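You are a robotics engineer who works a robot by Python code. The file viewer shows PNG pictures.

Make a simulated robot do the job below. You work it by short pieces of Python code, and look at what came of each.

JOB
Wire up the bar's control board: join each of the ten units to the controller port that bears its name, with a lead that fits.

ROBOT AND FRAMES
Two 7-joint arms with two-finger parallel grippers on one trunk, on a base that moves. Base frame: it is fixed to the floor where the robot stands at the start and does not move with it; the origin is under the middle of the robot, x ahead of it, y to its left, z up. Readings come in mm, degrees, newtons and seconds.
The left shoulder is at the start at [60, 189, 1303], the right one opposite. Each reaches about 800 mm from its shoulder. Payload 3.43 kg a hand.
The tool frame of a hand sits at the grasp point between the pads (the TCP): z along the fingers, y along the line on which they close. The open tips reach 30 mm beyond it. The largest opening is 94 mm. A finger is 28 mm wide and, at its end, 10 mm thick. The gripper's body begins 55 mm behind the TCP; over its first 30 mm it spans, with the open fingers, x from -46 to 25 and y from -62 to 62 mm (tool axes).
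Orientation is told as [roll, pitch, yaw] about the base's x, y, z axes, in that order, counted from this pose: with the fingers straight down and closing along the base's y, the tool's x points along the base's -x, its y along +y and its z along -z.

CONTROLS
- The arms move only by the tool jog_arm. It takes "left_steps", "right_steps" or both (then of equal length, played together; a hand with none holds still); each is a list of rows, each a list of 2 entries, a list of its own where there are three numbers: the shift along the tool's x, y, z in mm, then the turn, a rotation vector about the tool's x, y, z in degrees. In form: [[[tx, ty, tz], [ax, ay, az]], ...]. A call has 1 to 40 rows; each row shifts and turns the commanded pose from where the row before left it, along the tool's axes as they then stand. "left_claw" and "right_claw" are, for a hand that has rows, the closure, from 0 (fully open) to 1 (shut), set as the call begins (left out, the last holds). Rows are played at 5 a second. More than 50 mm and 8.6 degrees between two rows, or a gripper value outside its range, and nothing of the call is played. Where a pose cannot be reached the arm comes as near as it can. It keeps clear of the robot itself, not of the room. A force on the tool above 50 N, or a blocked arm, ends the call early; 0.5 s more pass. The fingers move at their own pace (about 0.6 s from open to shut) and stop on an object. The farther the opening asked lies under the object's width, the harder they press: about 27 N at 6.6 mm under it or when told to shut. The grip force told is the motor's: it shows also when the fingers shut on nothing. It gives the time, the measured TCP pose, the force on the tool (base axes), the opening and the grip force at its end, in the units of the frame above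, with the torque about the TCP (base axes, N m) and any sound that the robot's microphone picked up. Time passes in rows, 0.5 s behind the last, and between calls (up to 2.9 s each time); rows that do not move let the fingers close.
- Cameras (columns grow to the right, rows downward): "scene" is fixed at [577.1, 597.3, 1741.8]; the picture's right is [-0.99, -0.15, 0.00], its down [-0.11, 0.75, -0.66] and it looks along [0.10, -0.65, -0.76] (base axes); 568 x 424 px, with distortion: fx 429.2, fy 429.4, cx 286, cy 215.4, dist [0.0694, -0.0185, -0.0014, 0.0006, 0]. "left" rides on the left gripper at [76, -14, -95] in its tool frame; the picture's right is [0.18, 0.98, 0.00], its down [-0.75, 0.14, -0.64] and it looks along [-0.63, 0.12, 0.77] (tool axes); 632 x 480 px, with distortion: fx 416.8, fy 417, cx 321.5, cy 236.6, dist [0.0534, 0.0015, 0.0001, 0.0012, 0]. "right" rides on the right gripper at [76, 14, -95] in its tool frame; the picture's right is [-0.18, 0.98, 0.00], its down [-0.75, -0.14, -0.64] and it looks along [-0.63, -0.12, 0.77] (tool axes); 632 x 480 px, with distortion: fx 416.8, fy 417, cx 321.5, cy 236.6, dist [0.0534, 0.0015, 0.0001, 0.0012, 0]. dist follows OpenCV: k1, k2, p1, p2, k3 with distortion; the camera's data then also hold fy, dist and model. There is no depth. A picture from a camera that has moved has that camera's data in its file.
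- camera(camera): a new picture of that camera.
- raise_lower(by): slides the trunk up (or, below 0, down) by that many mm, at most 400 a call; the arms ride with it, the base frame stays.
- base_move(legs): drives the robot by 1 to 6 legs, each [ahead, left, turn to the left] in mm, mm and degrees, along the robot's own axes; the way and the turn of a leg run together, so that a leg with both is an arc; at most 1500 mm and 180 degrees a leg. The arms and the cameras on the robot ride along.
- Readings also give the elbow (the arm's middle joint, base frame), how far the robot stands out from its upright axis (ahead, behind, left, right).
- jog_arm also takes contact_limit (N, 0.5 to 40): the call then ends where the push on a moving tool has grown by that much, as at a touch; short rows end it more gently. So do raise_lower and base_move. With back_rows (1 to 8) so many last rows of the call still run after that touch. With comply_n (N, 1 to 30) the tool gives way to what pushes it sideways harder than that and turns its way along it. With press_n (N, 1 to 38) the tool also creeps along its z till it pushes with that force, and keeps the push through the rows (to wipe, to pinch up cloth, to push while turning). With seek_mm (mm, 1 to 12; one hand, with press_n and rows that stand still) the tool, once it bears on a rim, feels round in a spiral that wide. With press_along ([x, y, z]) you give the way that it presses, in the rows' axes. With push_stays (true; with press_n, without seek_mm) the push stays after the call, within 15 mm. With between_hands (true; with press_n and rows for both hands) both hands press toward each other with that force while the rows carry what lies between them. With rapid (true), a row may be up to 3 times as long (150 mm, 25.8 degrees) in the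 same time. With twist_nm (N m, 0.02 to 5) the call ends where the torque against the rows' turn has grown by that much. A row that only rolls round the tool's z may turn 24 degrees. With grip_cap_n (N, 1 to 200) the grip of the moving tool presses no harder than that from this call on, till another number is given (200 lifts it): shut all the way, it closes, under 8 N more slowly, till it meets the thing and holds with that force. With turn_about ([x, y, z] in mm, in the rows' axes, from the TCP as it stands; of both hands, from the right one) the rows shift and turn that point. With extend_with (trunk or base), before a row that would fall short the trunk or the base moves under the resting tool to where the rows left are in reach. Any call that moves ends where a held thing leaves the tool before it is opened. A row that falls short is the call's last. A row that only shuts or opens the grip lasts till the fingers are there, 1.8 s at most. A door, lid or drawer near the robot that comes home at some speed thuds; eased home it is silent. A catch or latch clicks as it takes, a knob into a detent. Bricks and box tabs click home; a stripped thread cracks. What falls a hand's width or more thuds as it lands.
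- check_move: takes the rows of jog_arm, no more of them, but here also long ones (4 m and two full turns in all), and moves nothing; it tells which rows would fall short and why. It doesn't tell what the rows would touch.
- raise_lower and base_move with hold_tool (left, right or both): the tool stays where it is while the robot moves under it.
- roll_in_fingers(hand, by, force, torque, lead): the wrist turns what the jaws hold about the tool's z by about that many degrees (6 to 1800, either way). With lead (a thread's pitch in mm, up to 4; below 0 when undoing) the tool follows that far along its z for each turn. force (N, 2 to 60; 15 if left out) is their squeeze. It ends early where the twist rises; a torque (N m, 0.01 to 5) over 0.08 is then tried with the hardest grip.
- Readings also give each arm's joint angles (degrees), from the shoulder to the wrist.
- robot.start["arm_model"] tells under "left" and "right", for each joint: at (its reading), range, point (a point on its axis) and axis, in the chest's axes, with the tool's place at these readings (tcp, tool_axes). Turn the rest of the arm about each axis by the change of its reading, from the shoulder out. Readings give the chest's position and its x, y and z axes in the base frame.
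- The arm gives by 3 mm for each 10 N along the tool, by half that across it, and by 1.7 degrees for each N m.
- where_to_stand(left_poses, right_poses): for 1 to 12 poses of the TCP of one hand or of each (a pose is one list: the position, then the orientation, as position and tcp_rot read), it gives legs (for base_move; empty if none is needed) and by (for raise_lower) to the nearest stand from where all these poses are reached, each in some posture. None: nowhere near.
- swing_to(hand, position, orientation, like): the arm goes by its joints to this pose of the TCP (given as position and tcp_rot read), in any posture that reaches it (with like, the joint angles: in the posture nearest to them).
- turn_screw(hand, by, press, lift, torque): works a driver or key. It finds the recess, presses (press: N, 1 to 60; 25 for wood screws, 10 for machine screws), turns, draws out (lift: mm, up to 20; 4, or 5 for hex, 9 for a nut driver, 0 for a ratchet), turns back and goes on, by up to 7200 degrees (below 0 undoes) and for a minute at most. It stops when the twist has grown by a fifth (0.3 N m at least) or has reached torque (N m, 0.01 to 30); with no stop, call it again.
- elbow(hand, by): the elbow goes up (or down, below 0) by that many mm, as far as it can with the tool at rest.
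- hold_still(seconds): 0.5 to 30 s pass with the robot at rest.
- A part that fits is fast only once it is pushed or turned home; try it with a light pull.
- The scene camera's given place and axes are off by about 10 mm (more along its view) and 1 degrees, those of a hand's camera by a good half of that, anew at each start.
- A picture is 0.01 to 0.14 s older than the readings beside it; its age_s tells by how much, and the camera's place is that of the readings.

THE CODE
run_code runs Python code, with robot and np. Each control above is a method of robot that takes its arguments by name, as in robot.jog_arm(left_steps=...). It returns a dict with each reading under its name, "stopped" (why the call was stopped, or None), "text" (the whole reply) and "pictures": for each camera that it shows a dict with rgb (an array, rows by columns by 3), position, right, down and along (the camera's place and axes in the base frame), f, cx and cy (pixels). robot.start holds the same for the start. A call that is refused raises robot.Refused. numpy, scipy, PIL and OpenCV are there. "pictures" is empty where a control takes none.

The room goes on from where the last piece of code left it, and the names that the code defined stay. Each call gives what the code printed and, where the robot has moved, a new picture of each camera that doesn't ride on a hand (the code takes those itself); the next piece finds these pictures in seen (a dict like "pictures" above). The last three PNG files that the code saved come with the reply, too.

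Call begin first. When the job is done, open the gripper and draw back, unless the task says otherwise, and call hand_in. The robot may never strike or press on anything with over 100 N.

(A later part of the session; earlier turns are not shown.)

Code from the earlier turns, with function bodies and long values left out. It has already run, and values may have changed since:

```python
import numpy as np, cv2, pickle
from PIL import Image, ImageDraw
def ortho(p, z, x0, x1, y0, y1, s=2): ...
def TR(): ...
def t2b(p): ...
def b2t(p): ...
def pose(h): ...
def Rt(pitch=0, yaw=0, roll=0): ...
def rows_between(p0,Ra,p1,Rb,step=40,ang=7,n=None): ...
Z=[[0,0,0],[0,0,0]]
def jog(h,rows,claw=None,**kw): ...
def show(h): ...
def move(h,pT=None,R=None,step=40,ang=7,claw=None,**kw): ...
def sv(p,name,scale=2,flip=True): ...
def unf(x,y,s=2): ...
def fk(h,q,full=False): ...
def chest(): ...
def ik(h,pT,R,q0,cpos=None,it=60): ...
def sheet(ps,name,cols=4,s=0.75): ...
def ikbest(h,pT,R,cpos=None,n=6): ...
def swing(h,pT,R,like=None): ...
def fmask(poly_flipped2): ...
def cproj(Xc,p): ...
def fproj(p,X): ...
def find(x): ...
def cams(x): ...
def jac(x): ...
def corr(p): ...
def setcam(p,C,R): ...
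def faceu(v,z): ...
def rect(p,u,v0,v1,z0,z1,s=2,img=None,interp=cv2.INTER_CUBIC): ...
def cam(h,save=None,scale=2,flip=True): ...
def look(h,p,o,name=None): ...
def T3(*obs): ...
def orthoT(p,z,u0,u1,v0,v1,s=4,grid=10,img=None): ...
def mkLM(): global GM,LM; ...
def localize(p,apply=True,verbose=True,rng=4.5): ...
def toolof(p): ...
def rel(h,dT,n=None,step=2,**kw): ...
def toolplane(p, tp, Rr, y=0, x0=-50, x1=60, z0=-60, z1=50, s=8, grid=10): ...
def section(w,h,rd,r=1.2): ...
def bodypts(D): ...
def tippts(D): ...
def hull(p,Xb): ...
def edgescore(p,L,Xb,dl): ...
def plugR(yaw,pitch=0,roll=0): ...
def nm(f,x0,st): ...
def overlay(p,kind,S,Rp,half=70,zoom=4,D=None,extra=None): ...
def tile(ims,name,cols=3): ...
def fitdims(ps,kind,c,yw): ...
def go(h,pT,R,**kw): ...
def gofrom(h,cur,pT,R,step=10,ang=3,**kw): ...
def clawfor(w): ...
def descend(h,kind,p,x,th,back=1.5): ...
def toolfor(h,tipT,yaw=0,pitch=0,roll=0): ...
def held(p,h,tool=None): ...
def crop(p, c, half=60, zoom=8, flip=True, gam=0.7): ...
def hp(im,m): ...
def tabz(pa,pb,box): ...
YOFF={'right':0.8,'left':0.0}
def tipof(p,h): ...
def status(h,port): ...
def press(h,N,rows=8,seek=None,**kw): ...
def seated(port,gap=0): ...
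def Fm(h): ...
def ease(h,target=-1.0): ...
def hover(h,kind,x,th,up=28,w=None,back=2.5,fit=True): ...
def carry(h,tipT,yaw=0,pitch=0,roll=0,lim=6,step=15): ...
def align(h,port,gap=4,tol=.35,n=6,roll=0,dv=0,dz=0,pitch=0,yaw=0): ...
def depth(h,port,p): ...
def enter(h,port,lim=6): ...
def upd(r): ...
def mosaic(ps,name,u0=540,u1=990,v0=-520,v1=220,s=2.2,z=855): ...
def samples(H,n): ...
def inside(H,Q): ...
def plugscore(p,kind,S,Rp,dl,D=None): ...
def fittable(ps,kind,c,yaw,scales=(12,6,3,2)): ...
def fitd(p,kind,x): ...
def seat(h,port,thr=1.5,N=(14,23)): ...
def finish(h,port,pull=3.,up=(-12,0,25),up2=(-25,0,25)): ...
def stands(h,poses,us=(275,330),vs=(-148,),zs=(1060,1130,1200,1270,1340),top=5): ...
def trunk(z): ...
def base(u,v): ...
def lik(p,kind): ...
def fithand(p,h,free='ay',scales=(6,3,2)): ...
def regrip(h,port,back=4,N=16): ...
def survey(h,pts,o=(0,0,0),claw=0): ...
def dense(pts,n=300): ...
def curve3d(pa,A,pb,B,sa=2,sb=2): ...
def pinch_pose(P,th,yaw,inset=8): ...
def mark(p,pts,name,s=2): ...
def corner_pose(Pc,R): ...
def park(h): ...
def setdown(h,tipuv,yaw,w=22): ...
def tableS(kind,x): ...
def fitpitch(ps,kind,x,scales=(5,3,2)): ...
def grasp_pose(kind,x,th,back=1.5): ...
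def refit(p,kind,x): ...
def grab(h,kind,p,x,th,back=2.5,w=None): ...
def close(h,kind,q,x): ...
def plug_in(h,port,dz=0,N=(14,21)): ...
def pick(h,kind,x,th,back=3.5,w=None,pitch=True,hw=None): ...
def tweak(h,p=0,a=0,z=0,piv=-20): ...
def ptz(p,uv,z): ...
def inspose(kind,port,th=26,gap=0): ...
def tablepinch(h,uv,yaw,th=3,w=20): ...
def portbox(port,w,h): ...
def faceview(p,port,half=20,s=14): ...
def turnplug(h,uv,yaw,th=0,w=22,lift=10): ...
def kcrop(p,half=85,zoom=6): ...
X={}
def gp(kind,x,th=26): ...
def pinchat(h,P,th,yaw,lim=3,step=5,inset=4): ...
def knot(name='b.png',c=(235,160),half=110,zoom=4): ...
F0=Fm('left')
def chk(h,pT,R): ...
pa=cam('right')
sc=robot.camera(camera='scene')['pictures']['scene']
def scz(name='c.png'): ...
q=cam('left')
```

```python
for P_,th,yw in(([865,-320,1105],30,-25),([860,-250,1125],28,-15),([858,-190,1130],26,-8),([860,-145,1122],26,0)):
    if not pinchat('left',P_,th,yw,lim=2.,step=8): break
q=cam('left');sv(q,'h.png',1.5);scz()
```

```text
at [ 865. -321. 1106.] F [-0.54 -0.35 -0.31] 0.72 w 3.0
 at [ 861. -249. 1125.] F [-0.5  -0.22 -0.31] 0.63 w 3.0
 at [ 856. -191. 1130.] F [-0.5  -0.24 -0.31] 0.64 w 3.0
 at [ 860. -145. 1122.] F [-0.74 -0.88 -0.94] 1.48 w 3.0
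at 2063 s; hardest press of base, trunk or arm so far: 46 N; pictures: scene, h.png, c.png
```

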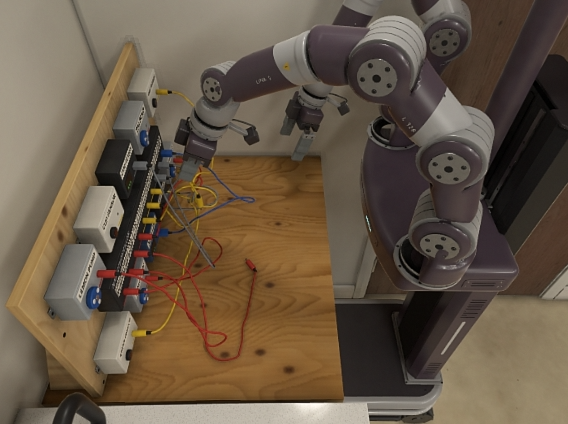

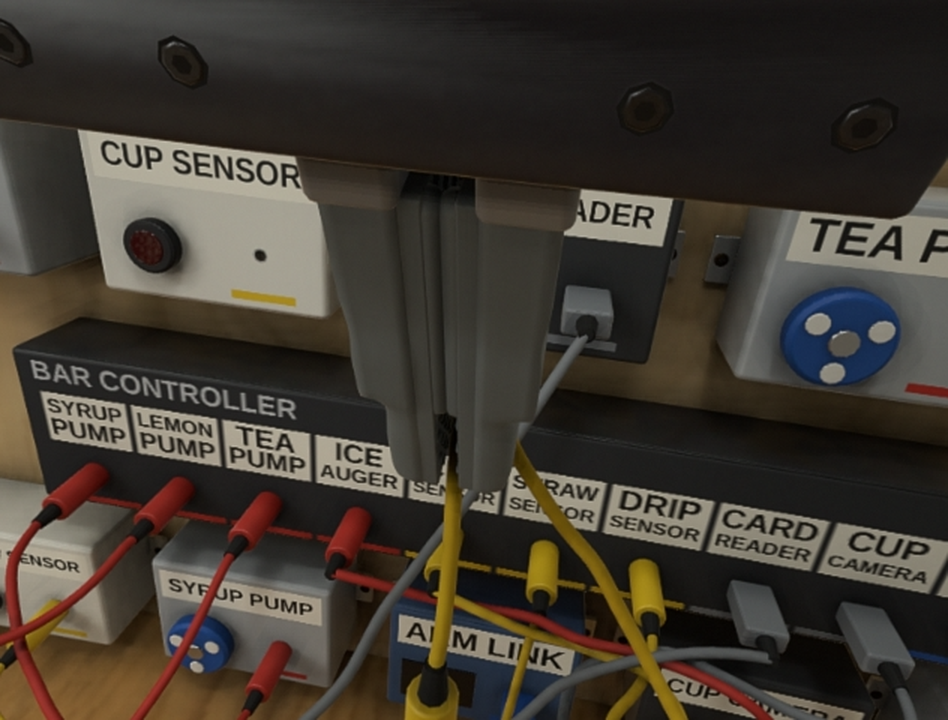

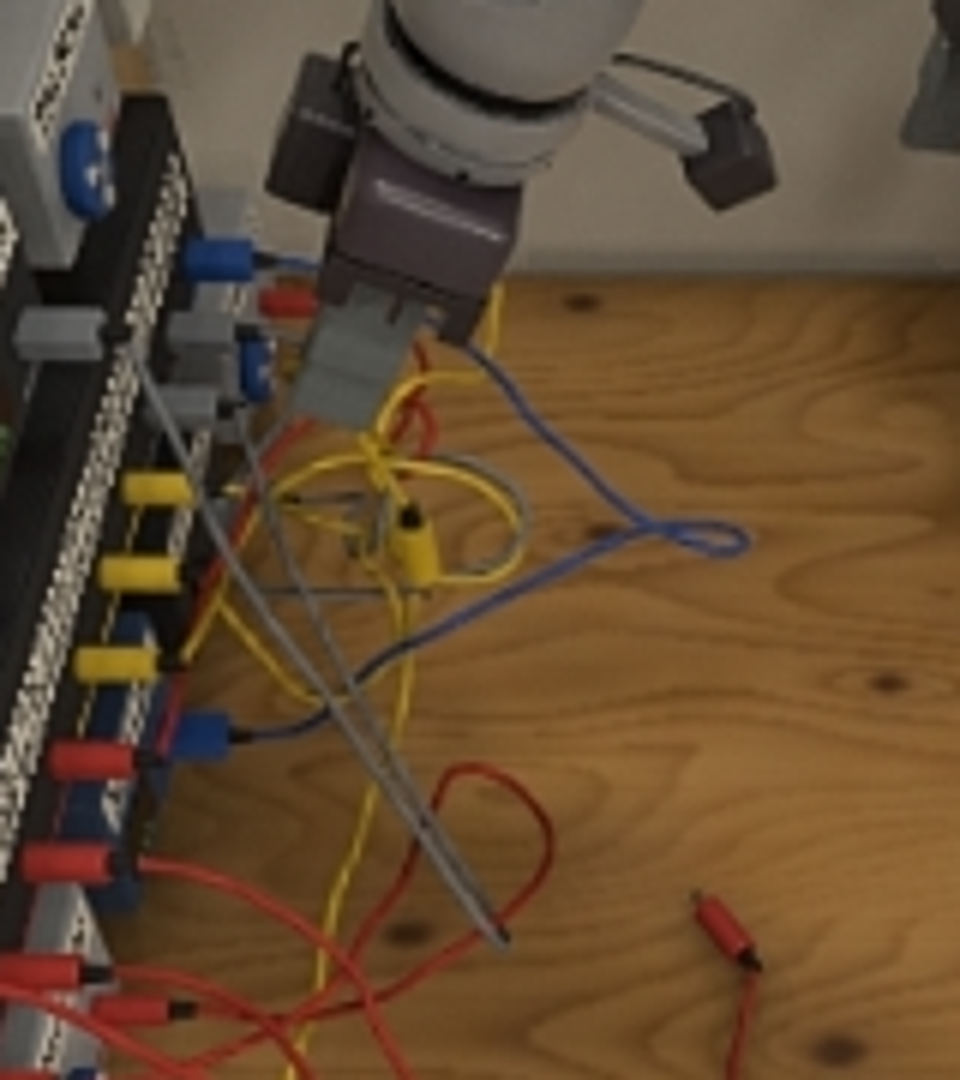

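```python
for P_ in([865,-125,1122],[870,-105,1120],[872,-90,1120]):
    if not pinchat('left',P_,26,5,lim=2.,step=4): break
    if np.linalg.norm(Fm('left')-F0)>3.6: break
scz();q=cam('left');sv(q,'h.png',1.5)
pinchat('left',[875,-115,1100],26,5,lim=2.,step=5)
```

```text
at [ 866. -126. 1122.] F [-0.33 -0.66 -0.62] 0.96 w 3.0
 at [ 869. -103. 1121.] F [-0.69 -1.73 -1.28] 2.26 w 3.0
 at [ 870.  -91. 1119.] F [-0.9  -1.93 -1.68] 2.72 w 3.0
 at [ 878. -114. 1100.] F [-0.56 -0.58 -0.5 ] 0.95 w 3.0
at 2074 s; hardest press of base, trunk or arm so far: 46 N; pictures: scene, c.png, h.png
```

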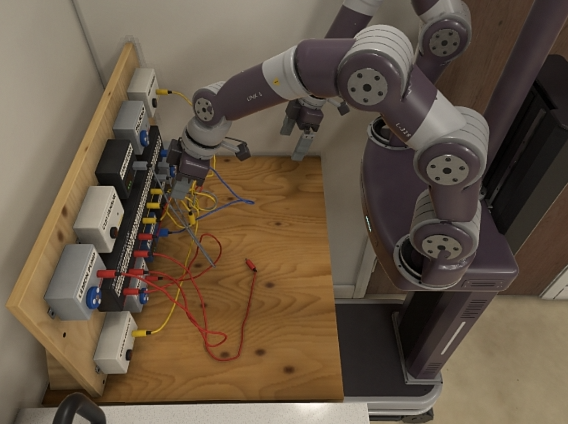

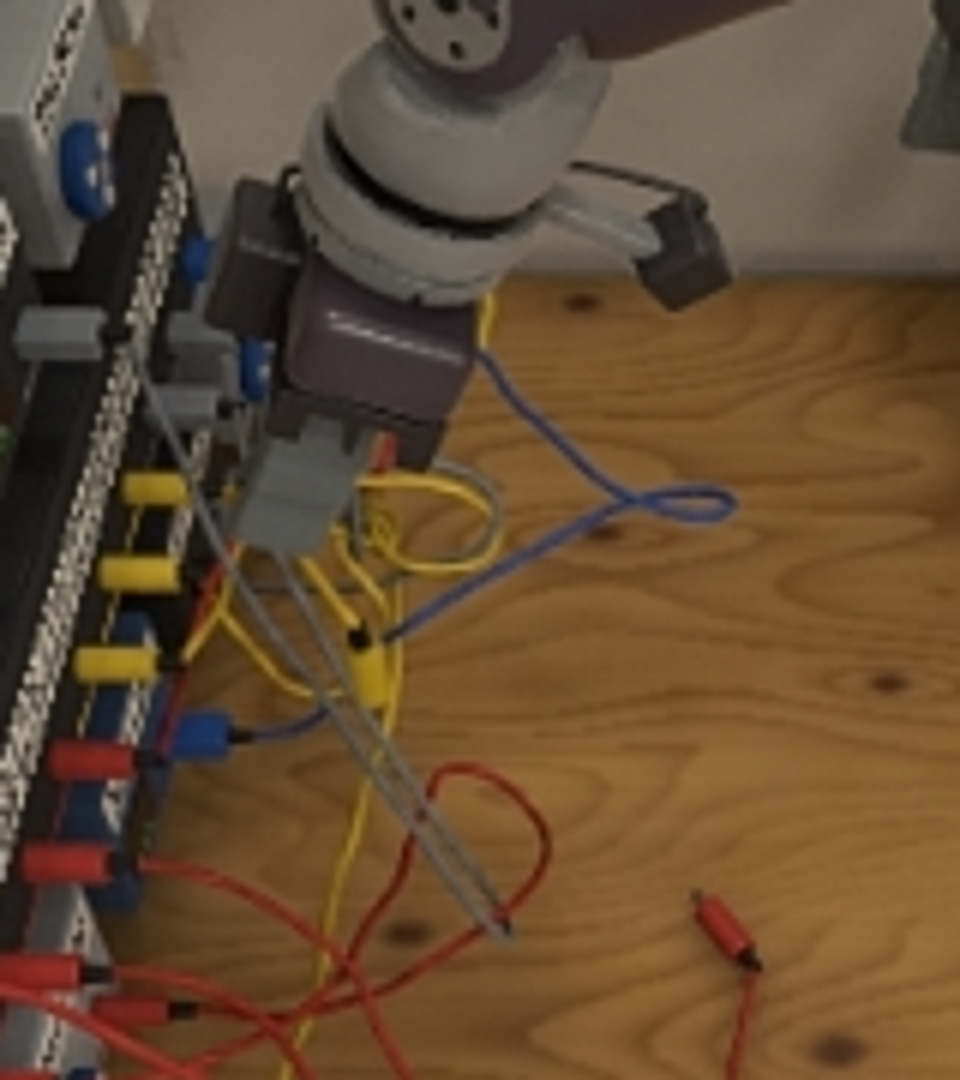

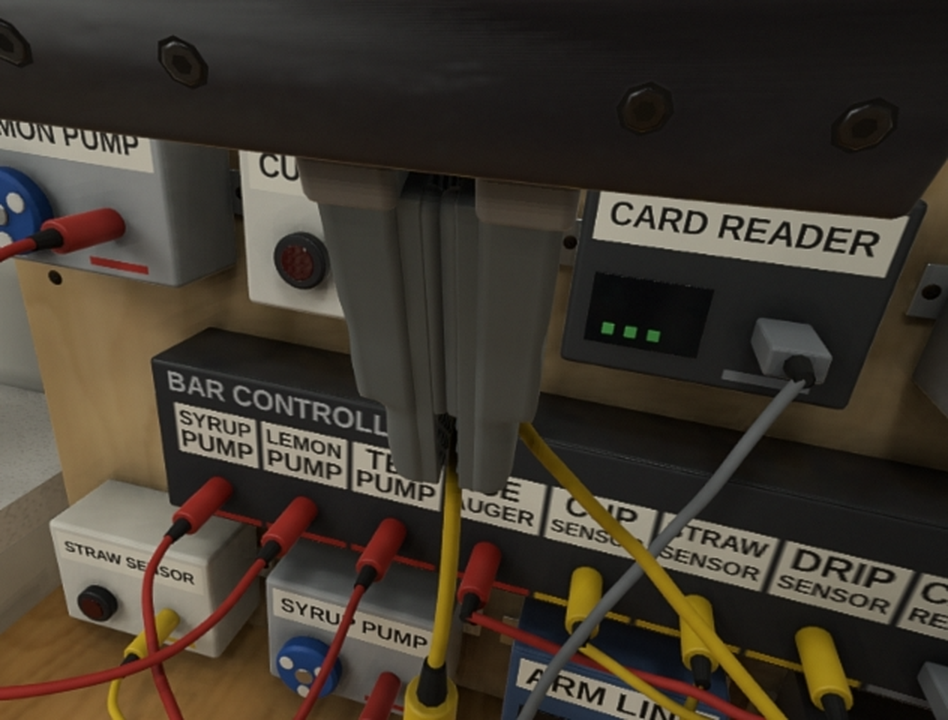

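```python
for P_,th,yw in(([840,-165,1110],22,0),([785,-185,1060],12,-5),([760,-190,990],0,-5)):
    if not pinchat('left',P_,th,yw,lim=2.5,step=8): break
go('right',[660,-370,1010],Rt(16,45),step=15,contact_limit=4);jog('right',[Z]);pr=cam('right');sv(pr,'a.png',2);q=cam('left');sv(q,'h.png',1.5);scz()
```

```text
at [ 839. -165. 1109.] F [-0.68 -0.35  0.04] 0.77 w 2.9
 at [ 787. -185. 1062.] F [-0.47 -0.42 -0.12] 0.64 w 2.9
 at [ 760. -191.  990.] F [-0.28 -0.07 -0.09] 0.31 w 2.9
at 2088 s; hardest press of base, trunk or arm so far: 46 N; pictures: scene, a.png, h.png, c.png
```

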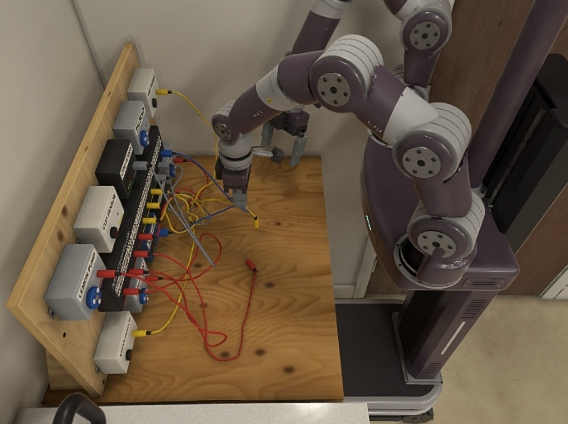

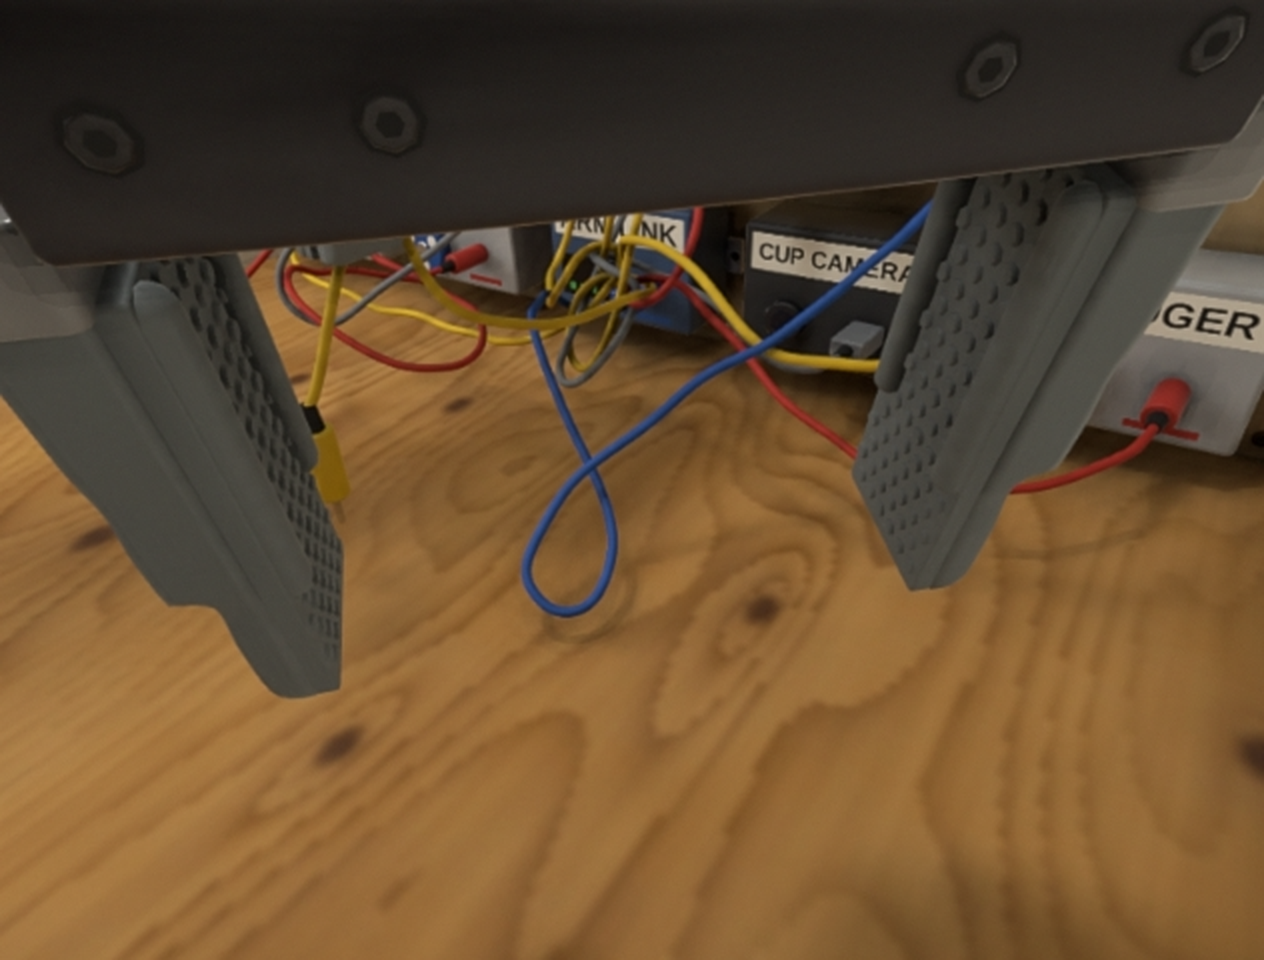

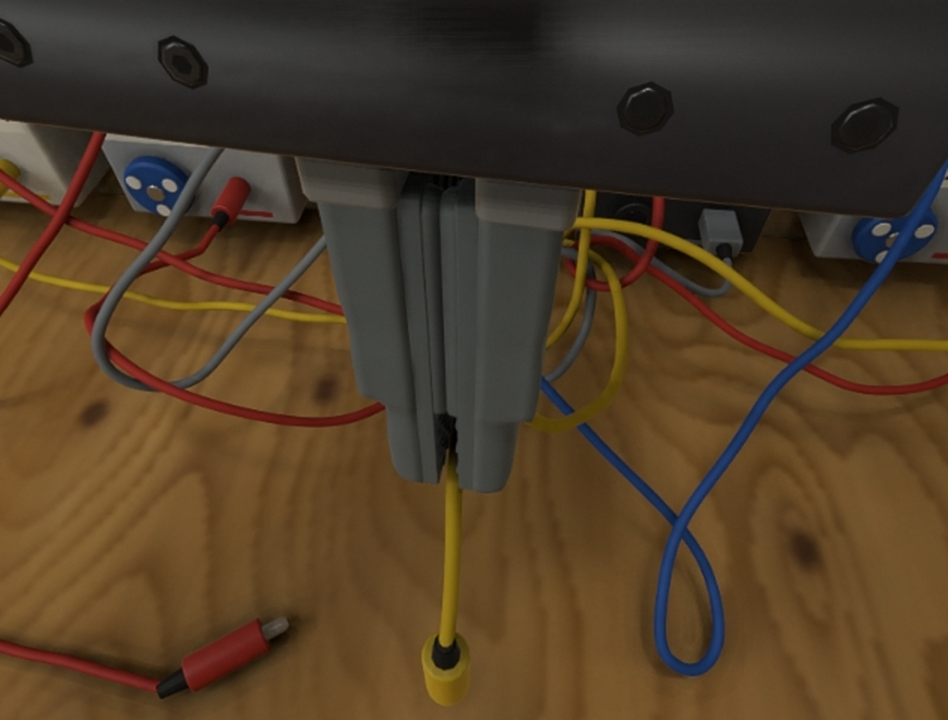

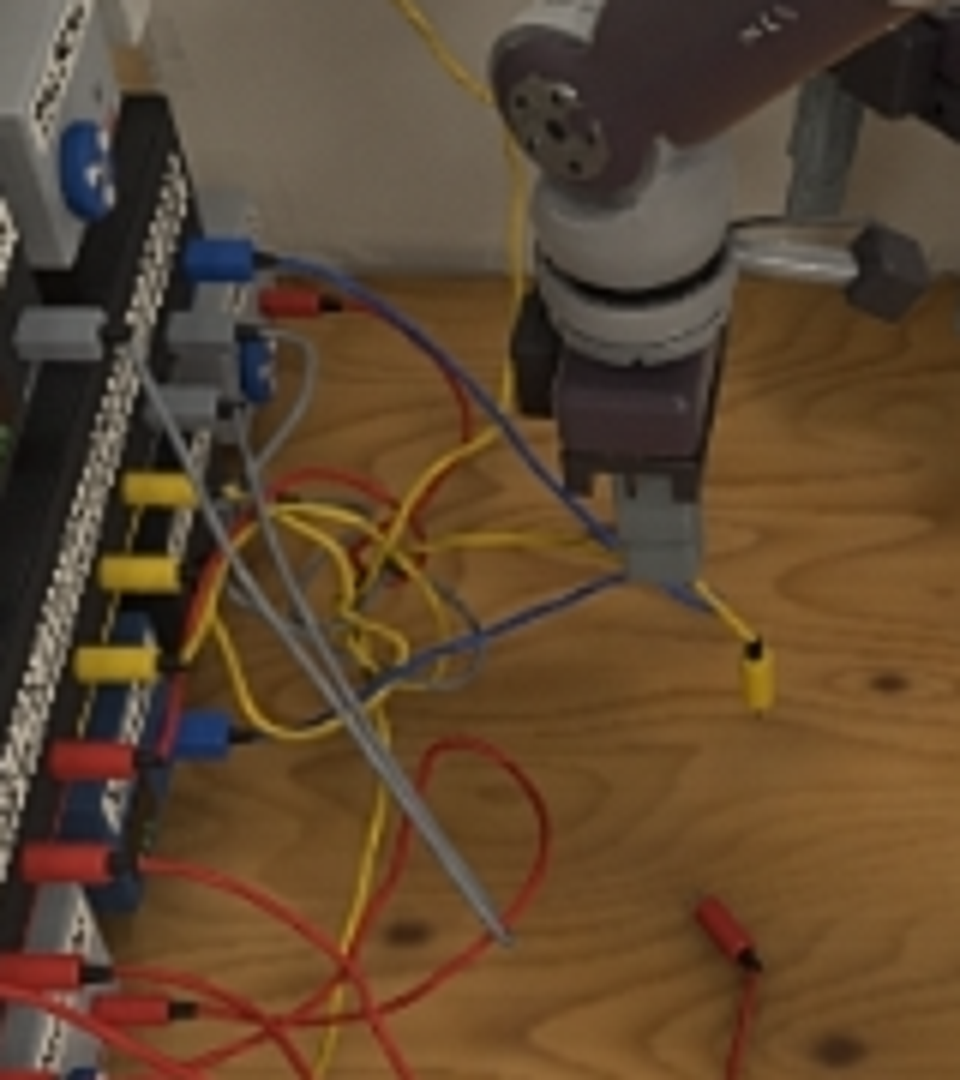

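```python
go('right',[640,-385,1060],Rt(8,10),step=20)
print(T3((pr,(311,405)),(q,(446*2/1.5,645*2/1.5))))
for P_,th,yw in(([738,-215,965],0,-5),([738,-215,947],0,-5),([738,-195,935],-2,-5),([740,-175,918],-6,-5),([744,-165,896],-12,-5)):
    if not pinchat('left',P_,th,yw,lim=2.,step=4): break
q=cam('left');sv(q,'h.png',1.5);scz()
```

```text
(array([ 725.53, -189.52,  938.83]), np.float64(0.5))
 at [ 737. -214.  966.] F [-0.58 -0.53 -0.13] 0.79 w 3.2
 at [ 737. -216.  944.] F [-0.35 -0.23  0.29] 0.51 w 3.2
 at [ 738. -194.  937.] F [-0.65 -0.12  0.31] 0.73 w 3.2
 at [ 740. -175.  919.] F [-0.18 -0.14 -0.02] 0.23 w 3.2
 at [ 745. -165.  895.] F [-0.29 -0.43 -0.27] 0.58 w 3.2
at 2103 s; hardest press of base, trunk or arm so far: 46 N; pictures: scene, h.png, c.png
```

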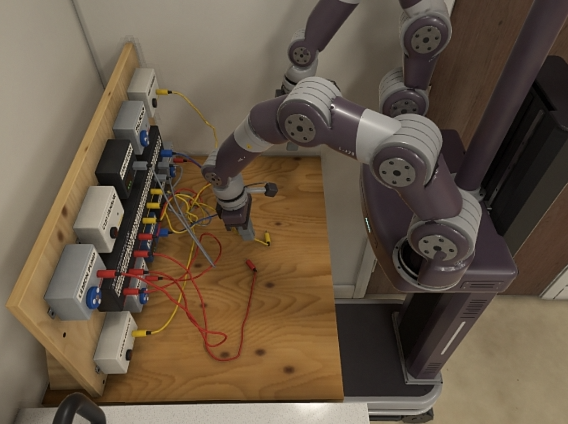

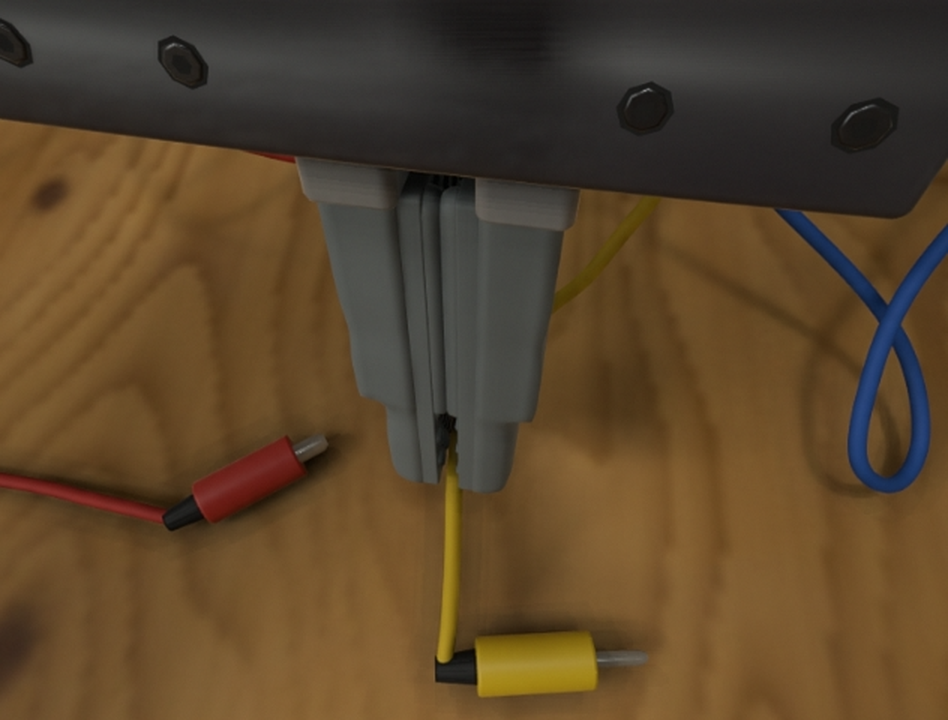

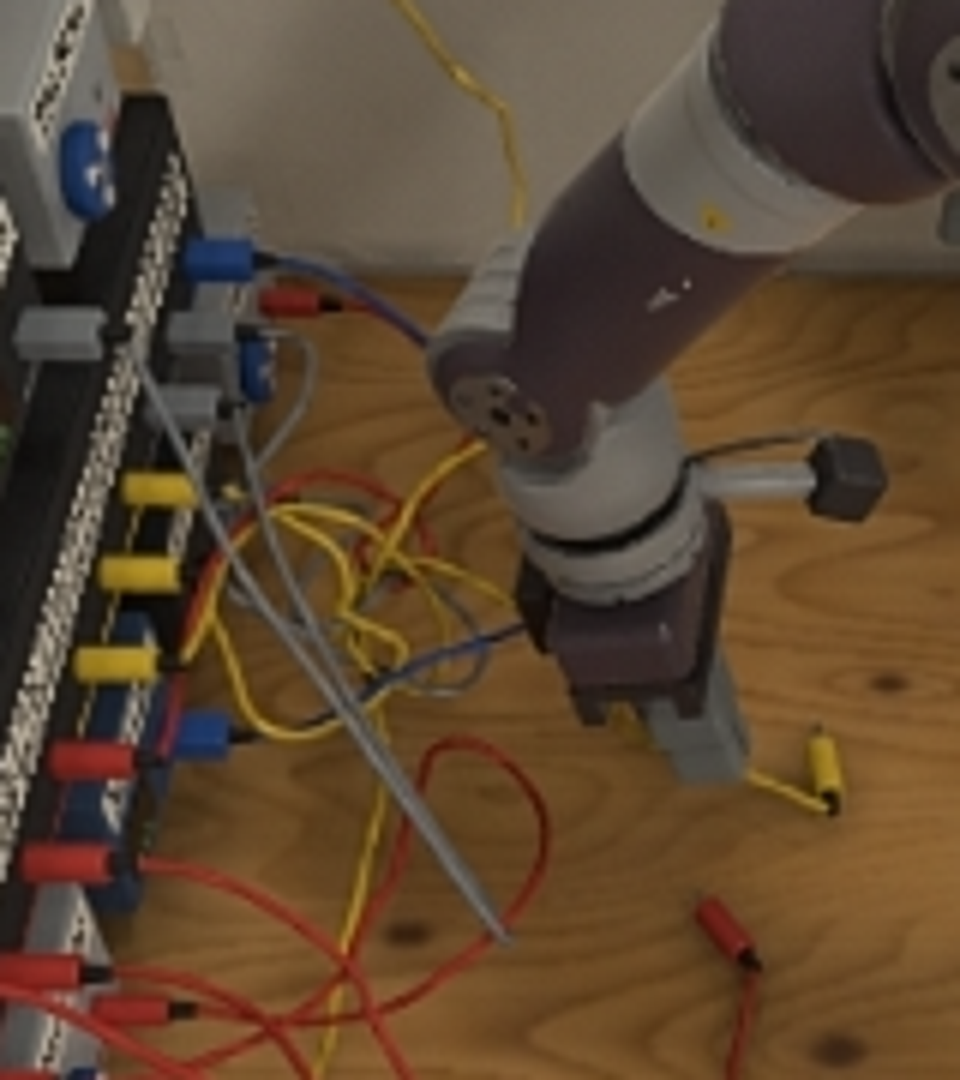

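```python
jog('left',[Z]*5,claw=clawfor(14));rel('left',[0,0,45],step=6,contact_limit=3);q=cam('left');sv(q,'a.png',1.3)
go('left',[690,-160,990],Rt(5,-60),claw=clawfor(40),step=15);upd(robot.hold_still(seconds=2));p=cam('left');sv(p,'h.png',2);mosaic([p],'o.png',600,860,-330,-40,3)
```

```text
at 2111 s; hardest press of base, trunk or arm so far: 46 N; pictures: scene, a.png, h.png, o.png
```

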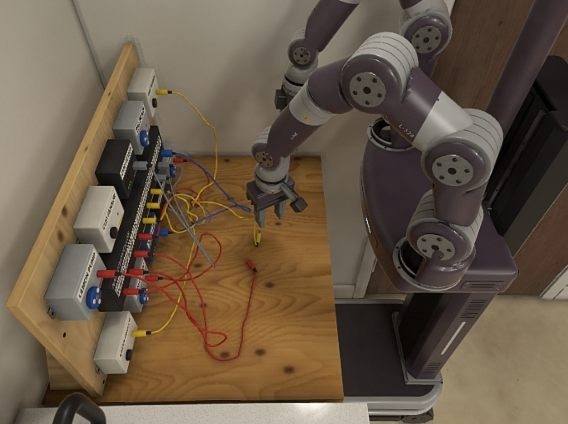

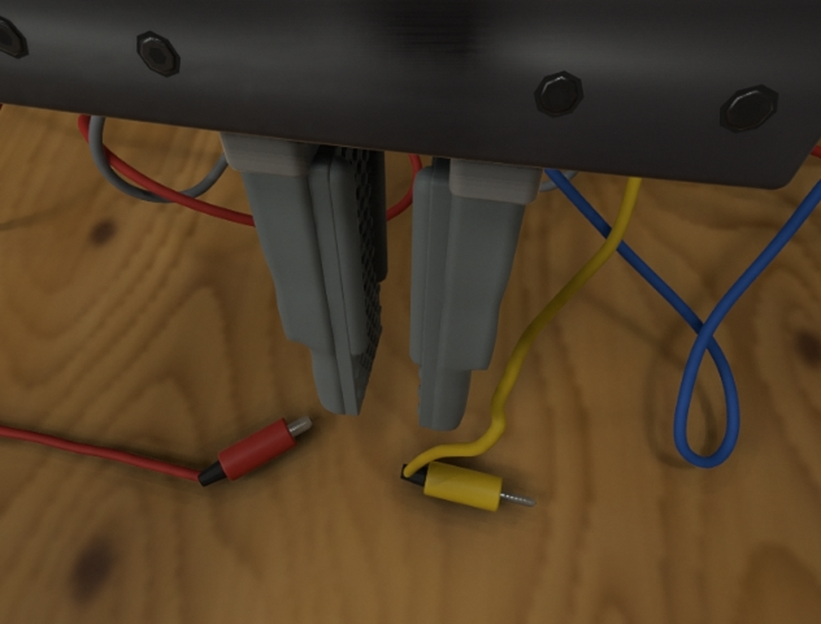

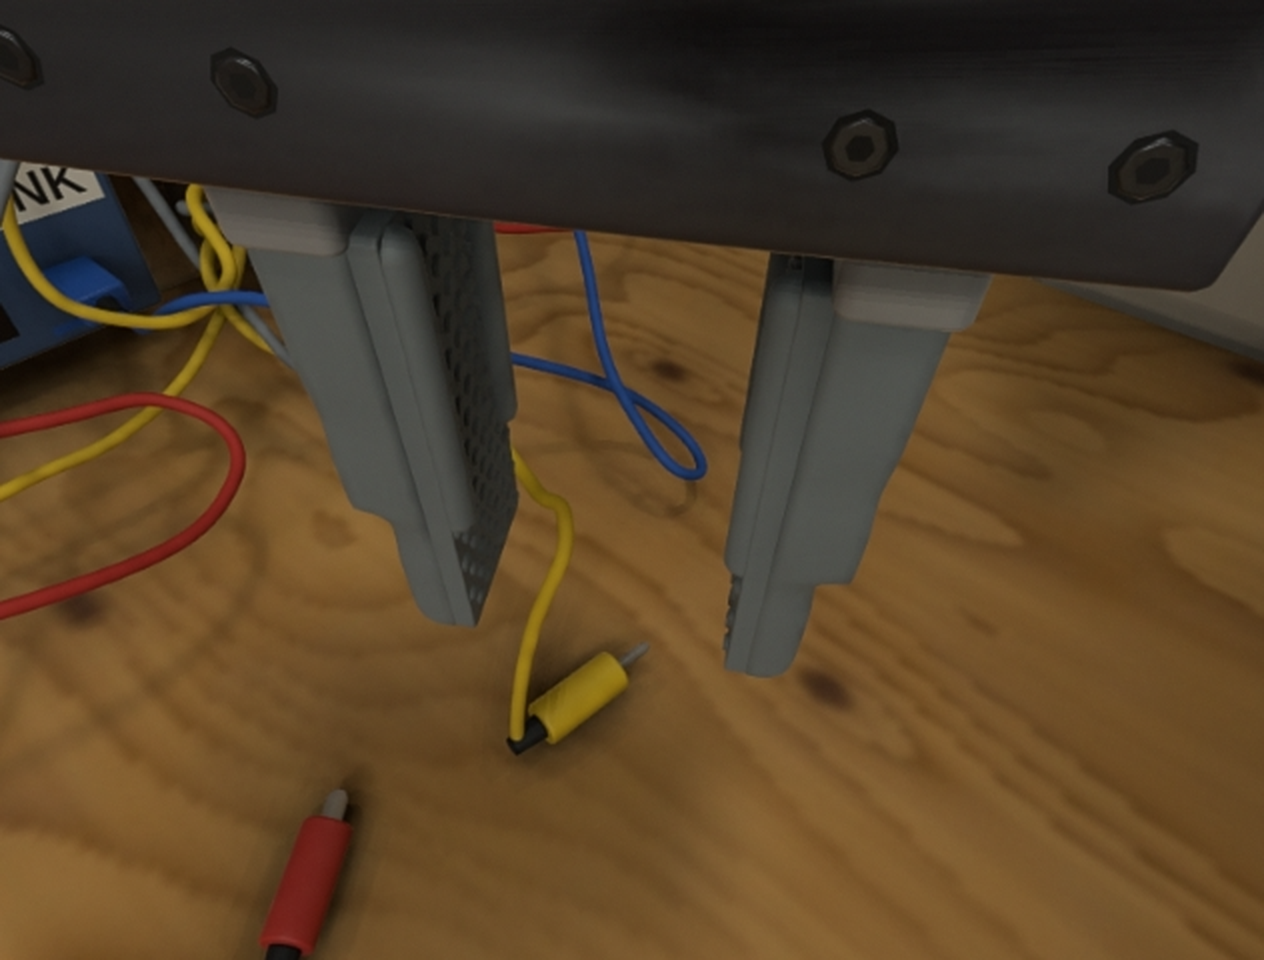

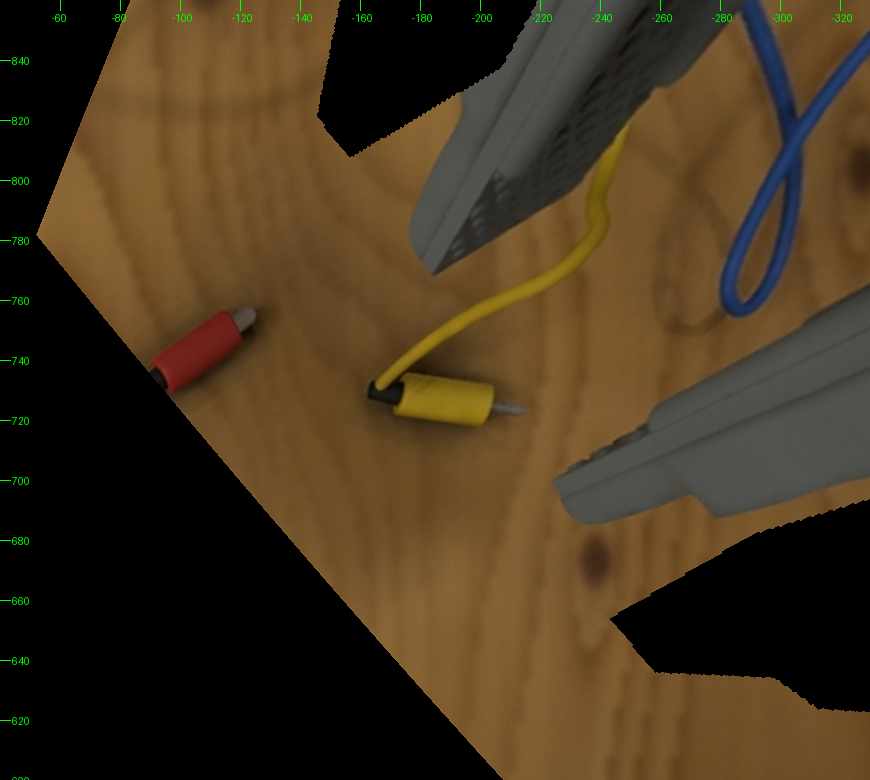

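```python
X['Y'],s=fittable([p],'yel',(726,-187),-97);print(X['Y'],s)
curve3d(p,[(517,740),(520,690),(532,630),(552,580),(566,535),(560,508),(535,485),(515,455)],q,[(410,470),(425,457),(450,451),(480,446),(497,432),(499,405),(512,370),(530,335),(565,293),(605,250),(625,215),(635,180)],2,1.3)
```

```text
[ 725.67 -186.75 -100.34] 0.4972215540305398
(517, 740) [([777.0, -201.0, 743.0], np.float64(0.0)), ([787.0, -208.0, 721.0], np.float64(-0.1))]
(520, 690) [([750.0, -184.0, 836.0], np.float64(0.2)), ([780.0, -209.0, 771.0], np.float64(-0.3))]
(532, 630) [([737.0, -181.0, 886.0], np.float64(0.0)), ([761.0, -201.0, 842.0], np.float64(-0.2))]
(552, 580) [([733.0, -186.0, 907.0], np.float64(0.0)), ([742.0, -193.0, 892.0], np.float64(-0.1))]
(566, 535) [([730.0, -188.0, 925.0], np.float64(0.3))]
(560, 508) [([721.0, -178.0, 949.0], np.float64(0.1)), ([734.0, -191.0, 929.0], np.float64(-0.2))]
(535, 485) [([743.0, -191.0, 931.0], np.float64(-0.2))]
(515, 455) [([756.0, -197.0, 929.0], np.float64(-0.1))]
at 2111 s; hardest press of base, trunk or arm so far: 46 N; pictures: none, as the robot has not moved
```

```python
x=X['Y'];g,R=grasp_pose('yel',x,26,3.5);g=g+b2t(R@[0,-YOFF['left'],0]);ax=np.array([np.cos(np.radians(x[2])),np.sin(np.radians(x[2])),0])
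trunk(1210)
go('left',g+60*ax+[0,0,110],R,claw=clawfor(30),step=15,ang=5);show('left');q=cam('left');sv(q,'a.png',1.3)
go('left',g+60*ax+[0,0,30],R,step=8,contact_limit=3);jog('left',[Z]);q=cam('left');sv(q,'h.png',1.5);scz()
```

```text
left T [ 715.86 -227.89  993.8 ] rpyT [   0.2  -26.2 -100.4] F [ 0.59  0.51 -0.5 ] w 30.0 g 0.0 j [-25.0, 15.0, 55.1, 76.6, 47.1, 35.5, -114.8] t 2115.0
at 2119 s; hardest press of base, trunk or arm so far: 46 N; pictures: scene, a.png, h.png, c.png
```

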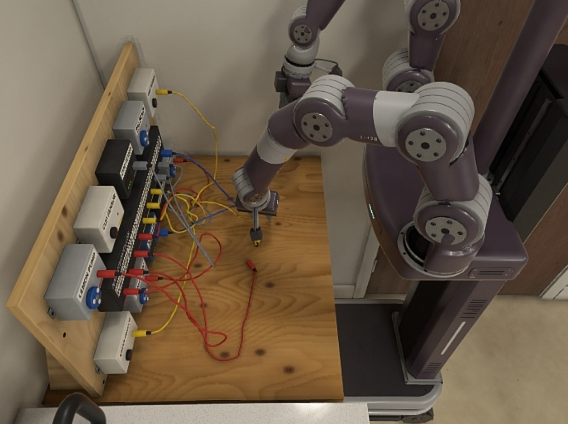

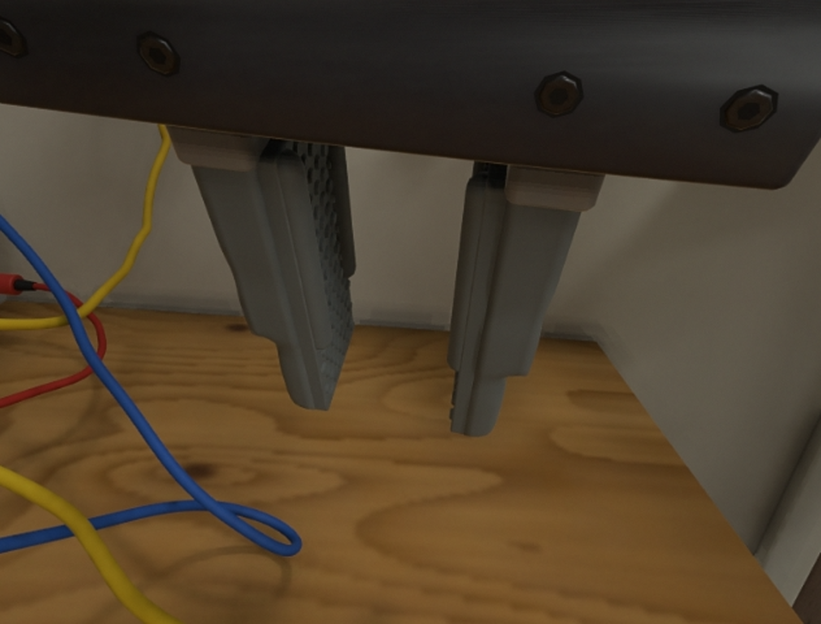

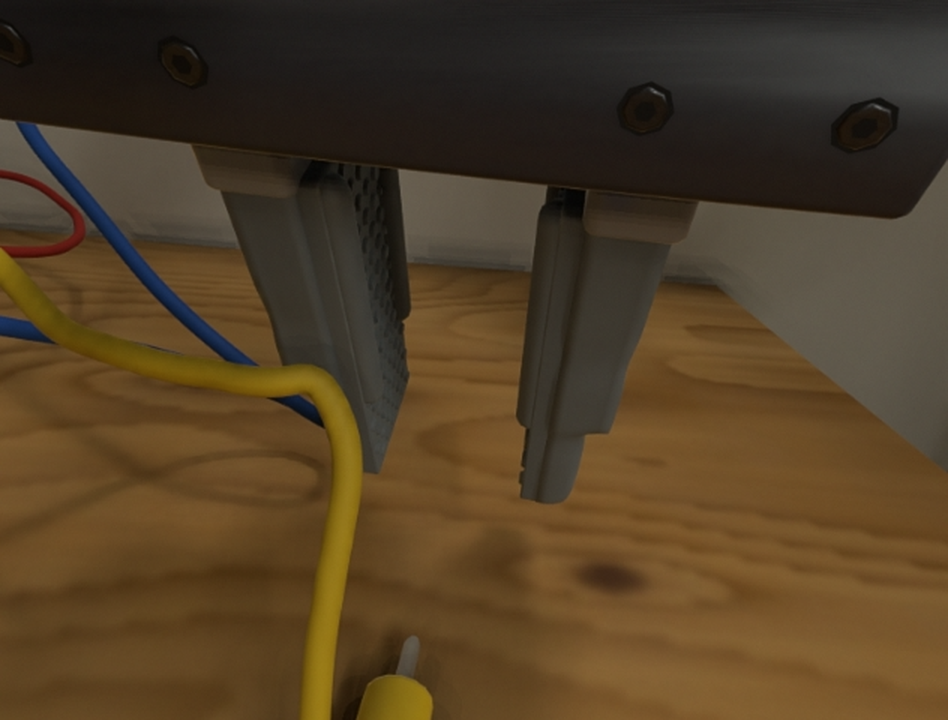

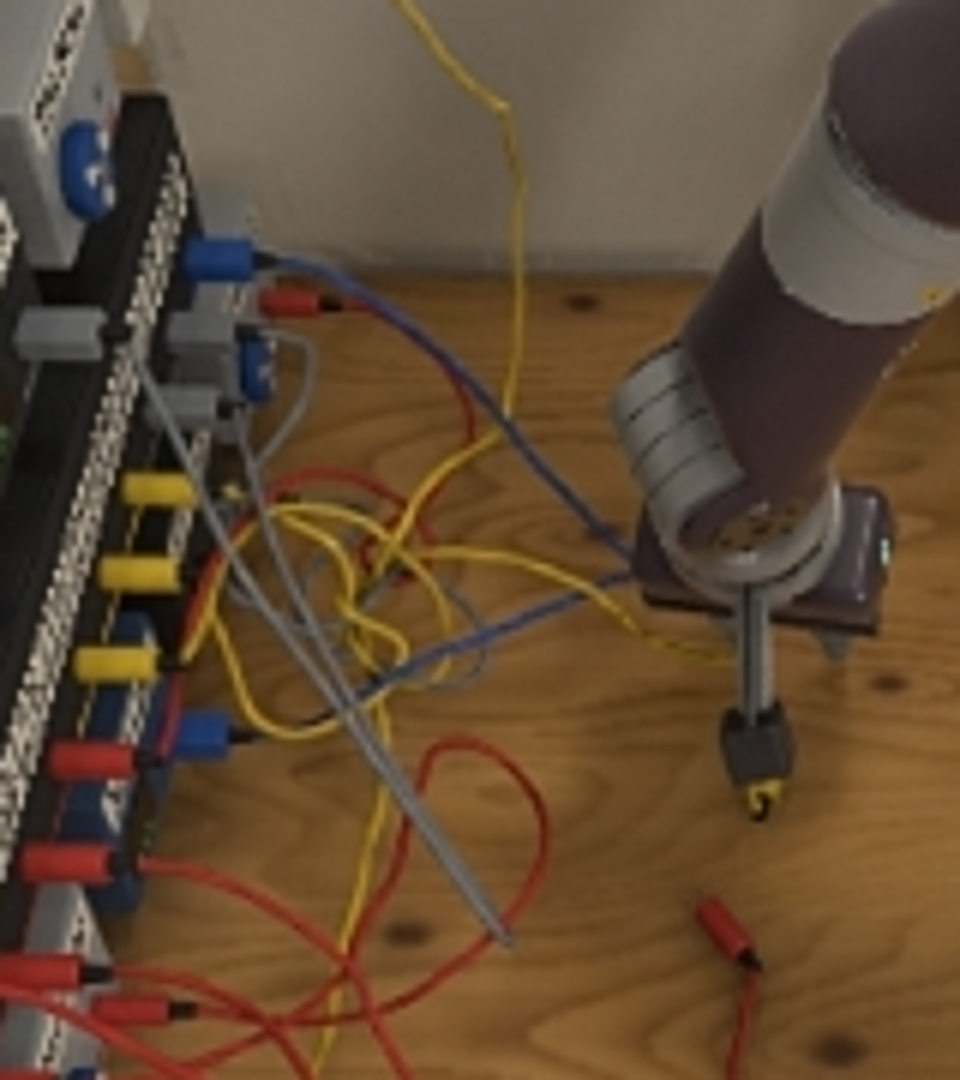

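```python
go('left',g+28*ax+[0,0,18],R,step=4,contact_limit=3);jog('left',[Z]);q=cam('left');sv(q,'a.png',1.5);print(fittable([q],'yel',x[:2],x[2]))
go('left',g+4*ax+[0,0,16],R,step=3,contact_limit=3);jog('left',[Z]*2);q=cam('left');sv(q,'h.png',1.5);x1,s=fittable([q],'yel',x[:2],x[2]);print(x1,s,fitpitch([q],'yel',np.r_[x1,1]));overlay(q,'yel',*tableS('yel',x1),half=70,zoom=5).save('fit.png')
```

```text
(array([ 724.28, -191.84,  -73.26]), np.float64(0.18157955333139134))
[ 725.69 -183.65 -158.88] 0.17304934553173792 (array([ 725.68, -183.58, -159.14,   -0.22]), 0.17)
at 2124 s; hardest press of base, trunk or arm so far: 46 N; pictures: scene, a.png, h.png, fit.png
```

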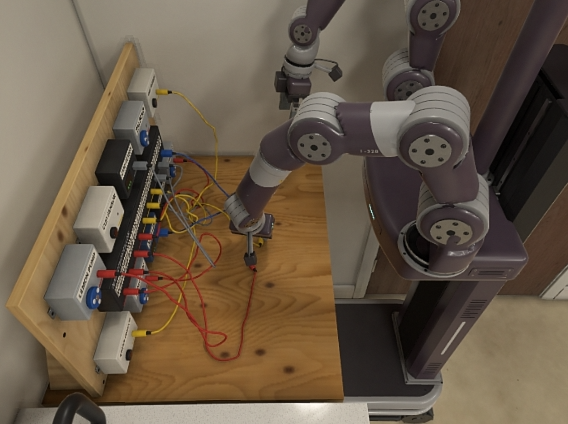

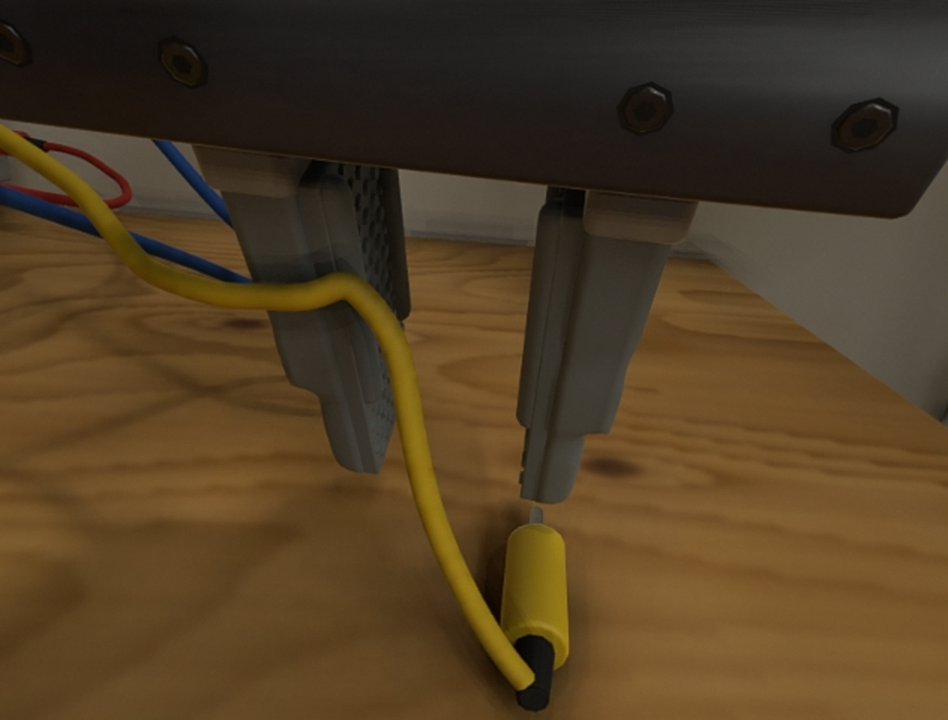

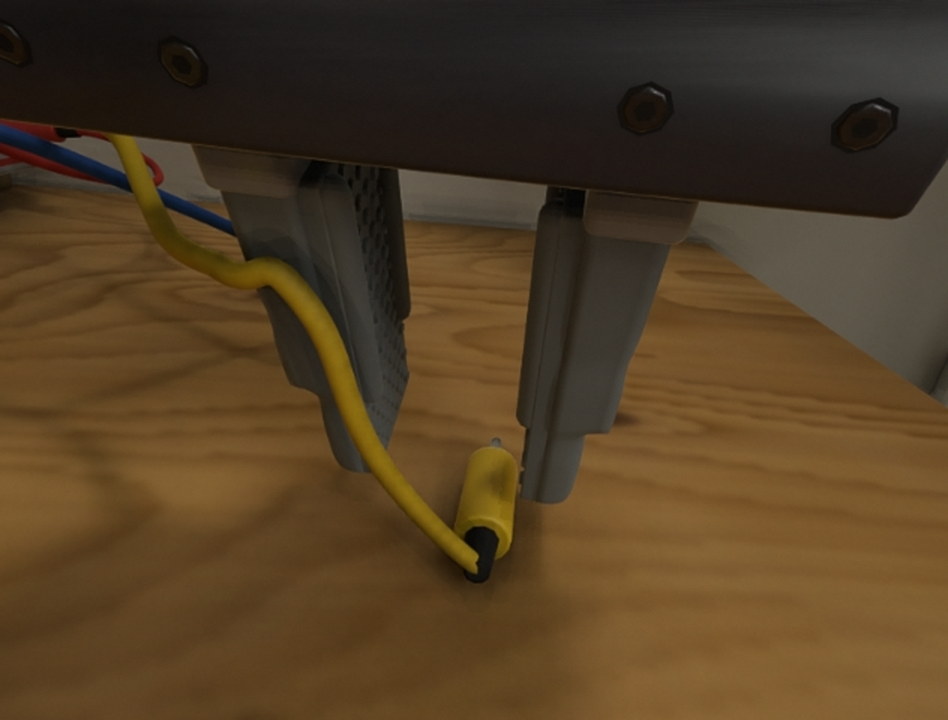

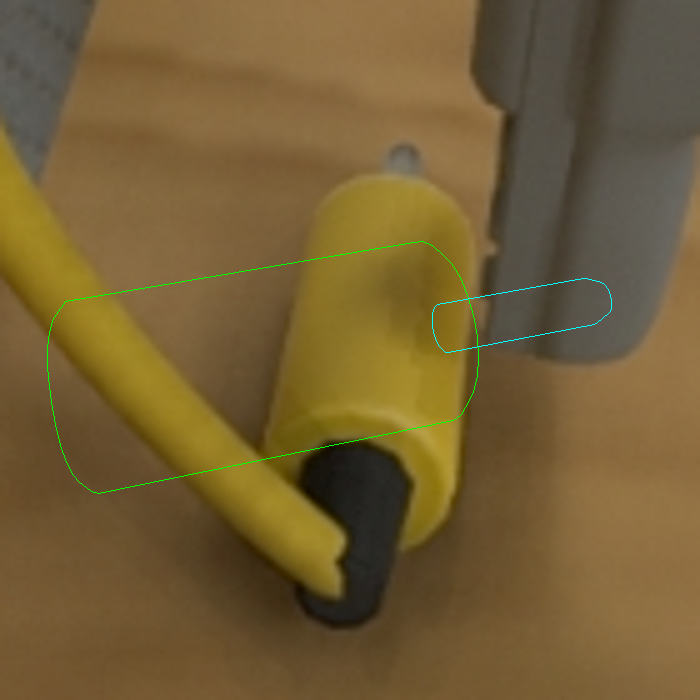

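```python
c=ptz(q,(488*2/1.5,500*2/1.5),856.3);print(c)
x1,s=fittable([q],'yel',c[:2],-99);print(x1,s,fitpitch([q],'yel',np.r_[x1,1]));overlay(q,'yel',*tableS('yel',x1),half=70,zoom=5).save('fit.png');print(b2t(toolof(q)[0]),grasp_pose('yel',x1,26,3.5)[0])
```

```text
[ 717.45 -185.4   856.3 ]
[ 717.58 -185.3   -98.09] 0.4773188349064378 (array([ 717.64, -184.83,  -98.09,    0.9 ]), 0.49)
[ 724.99 -175.71  898.53] [ 719.7  -170.36  882.9 ]
at 2124 s; hardest press of base, trunk or arm so far: 46 N; pictures: fit.png
```

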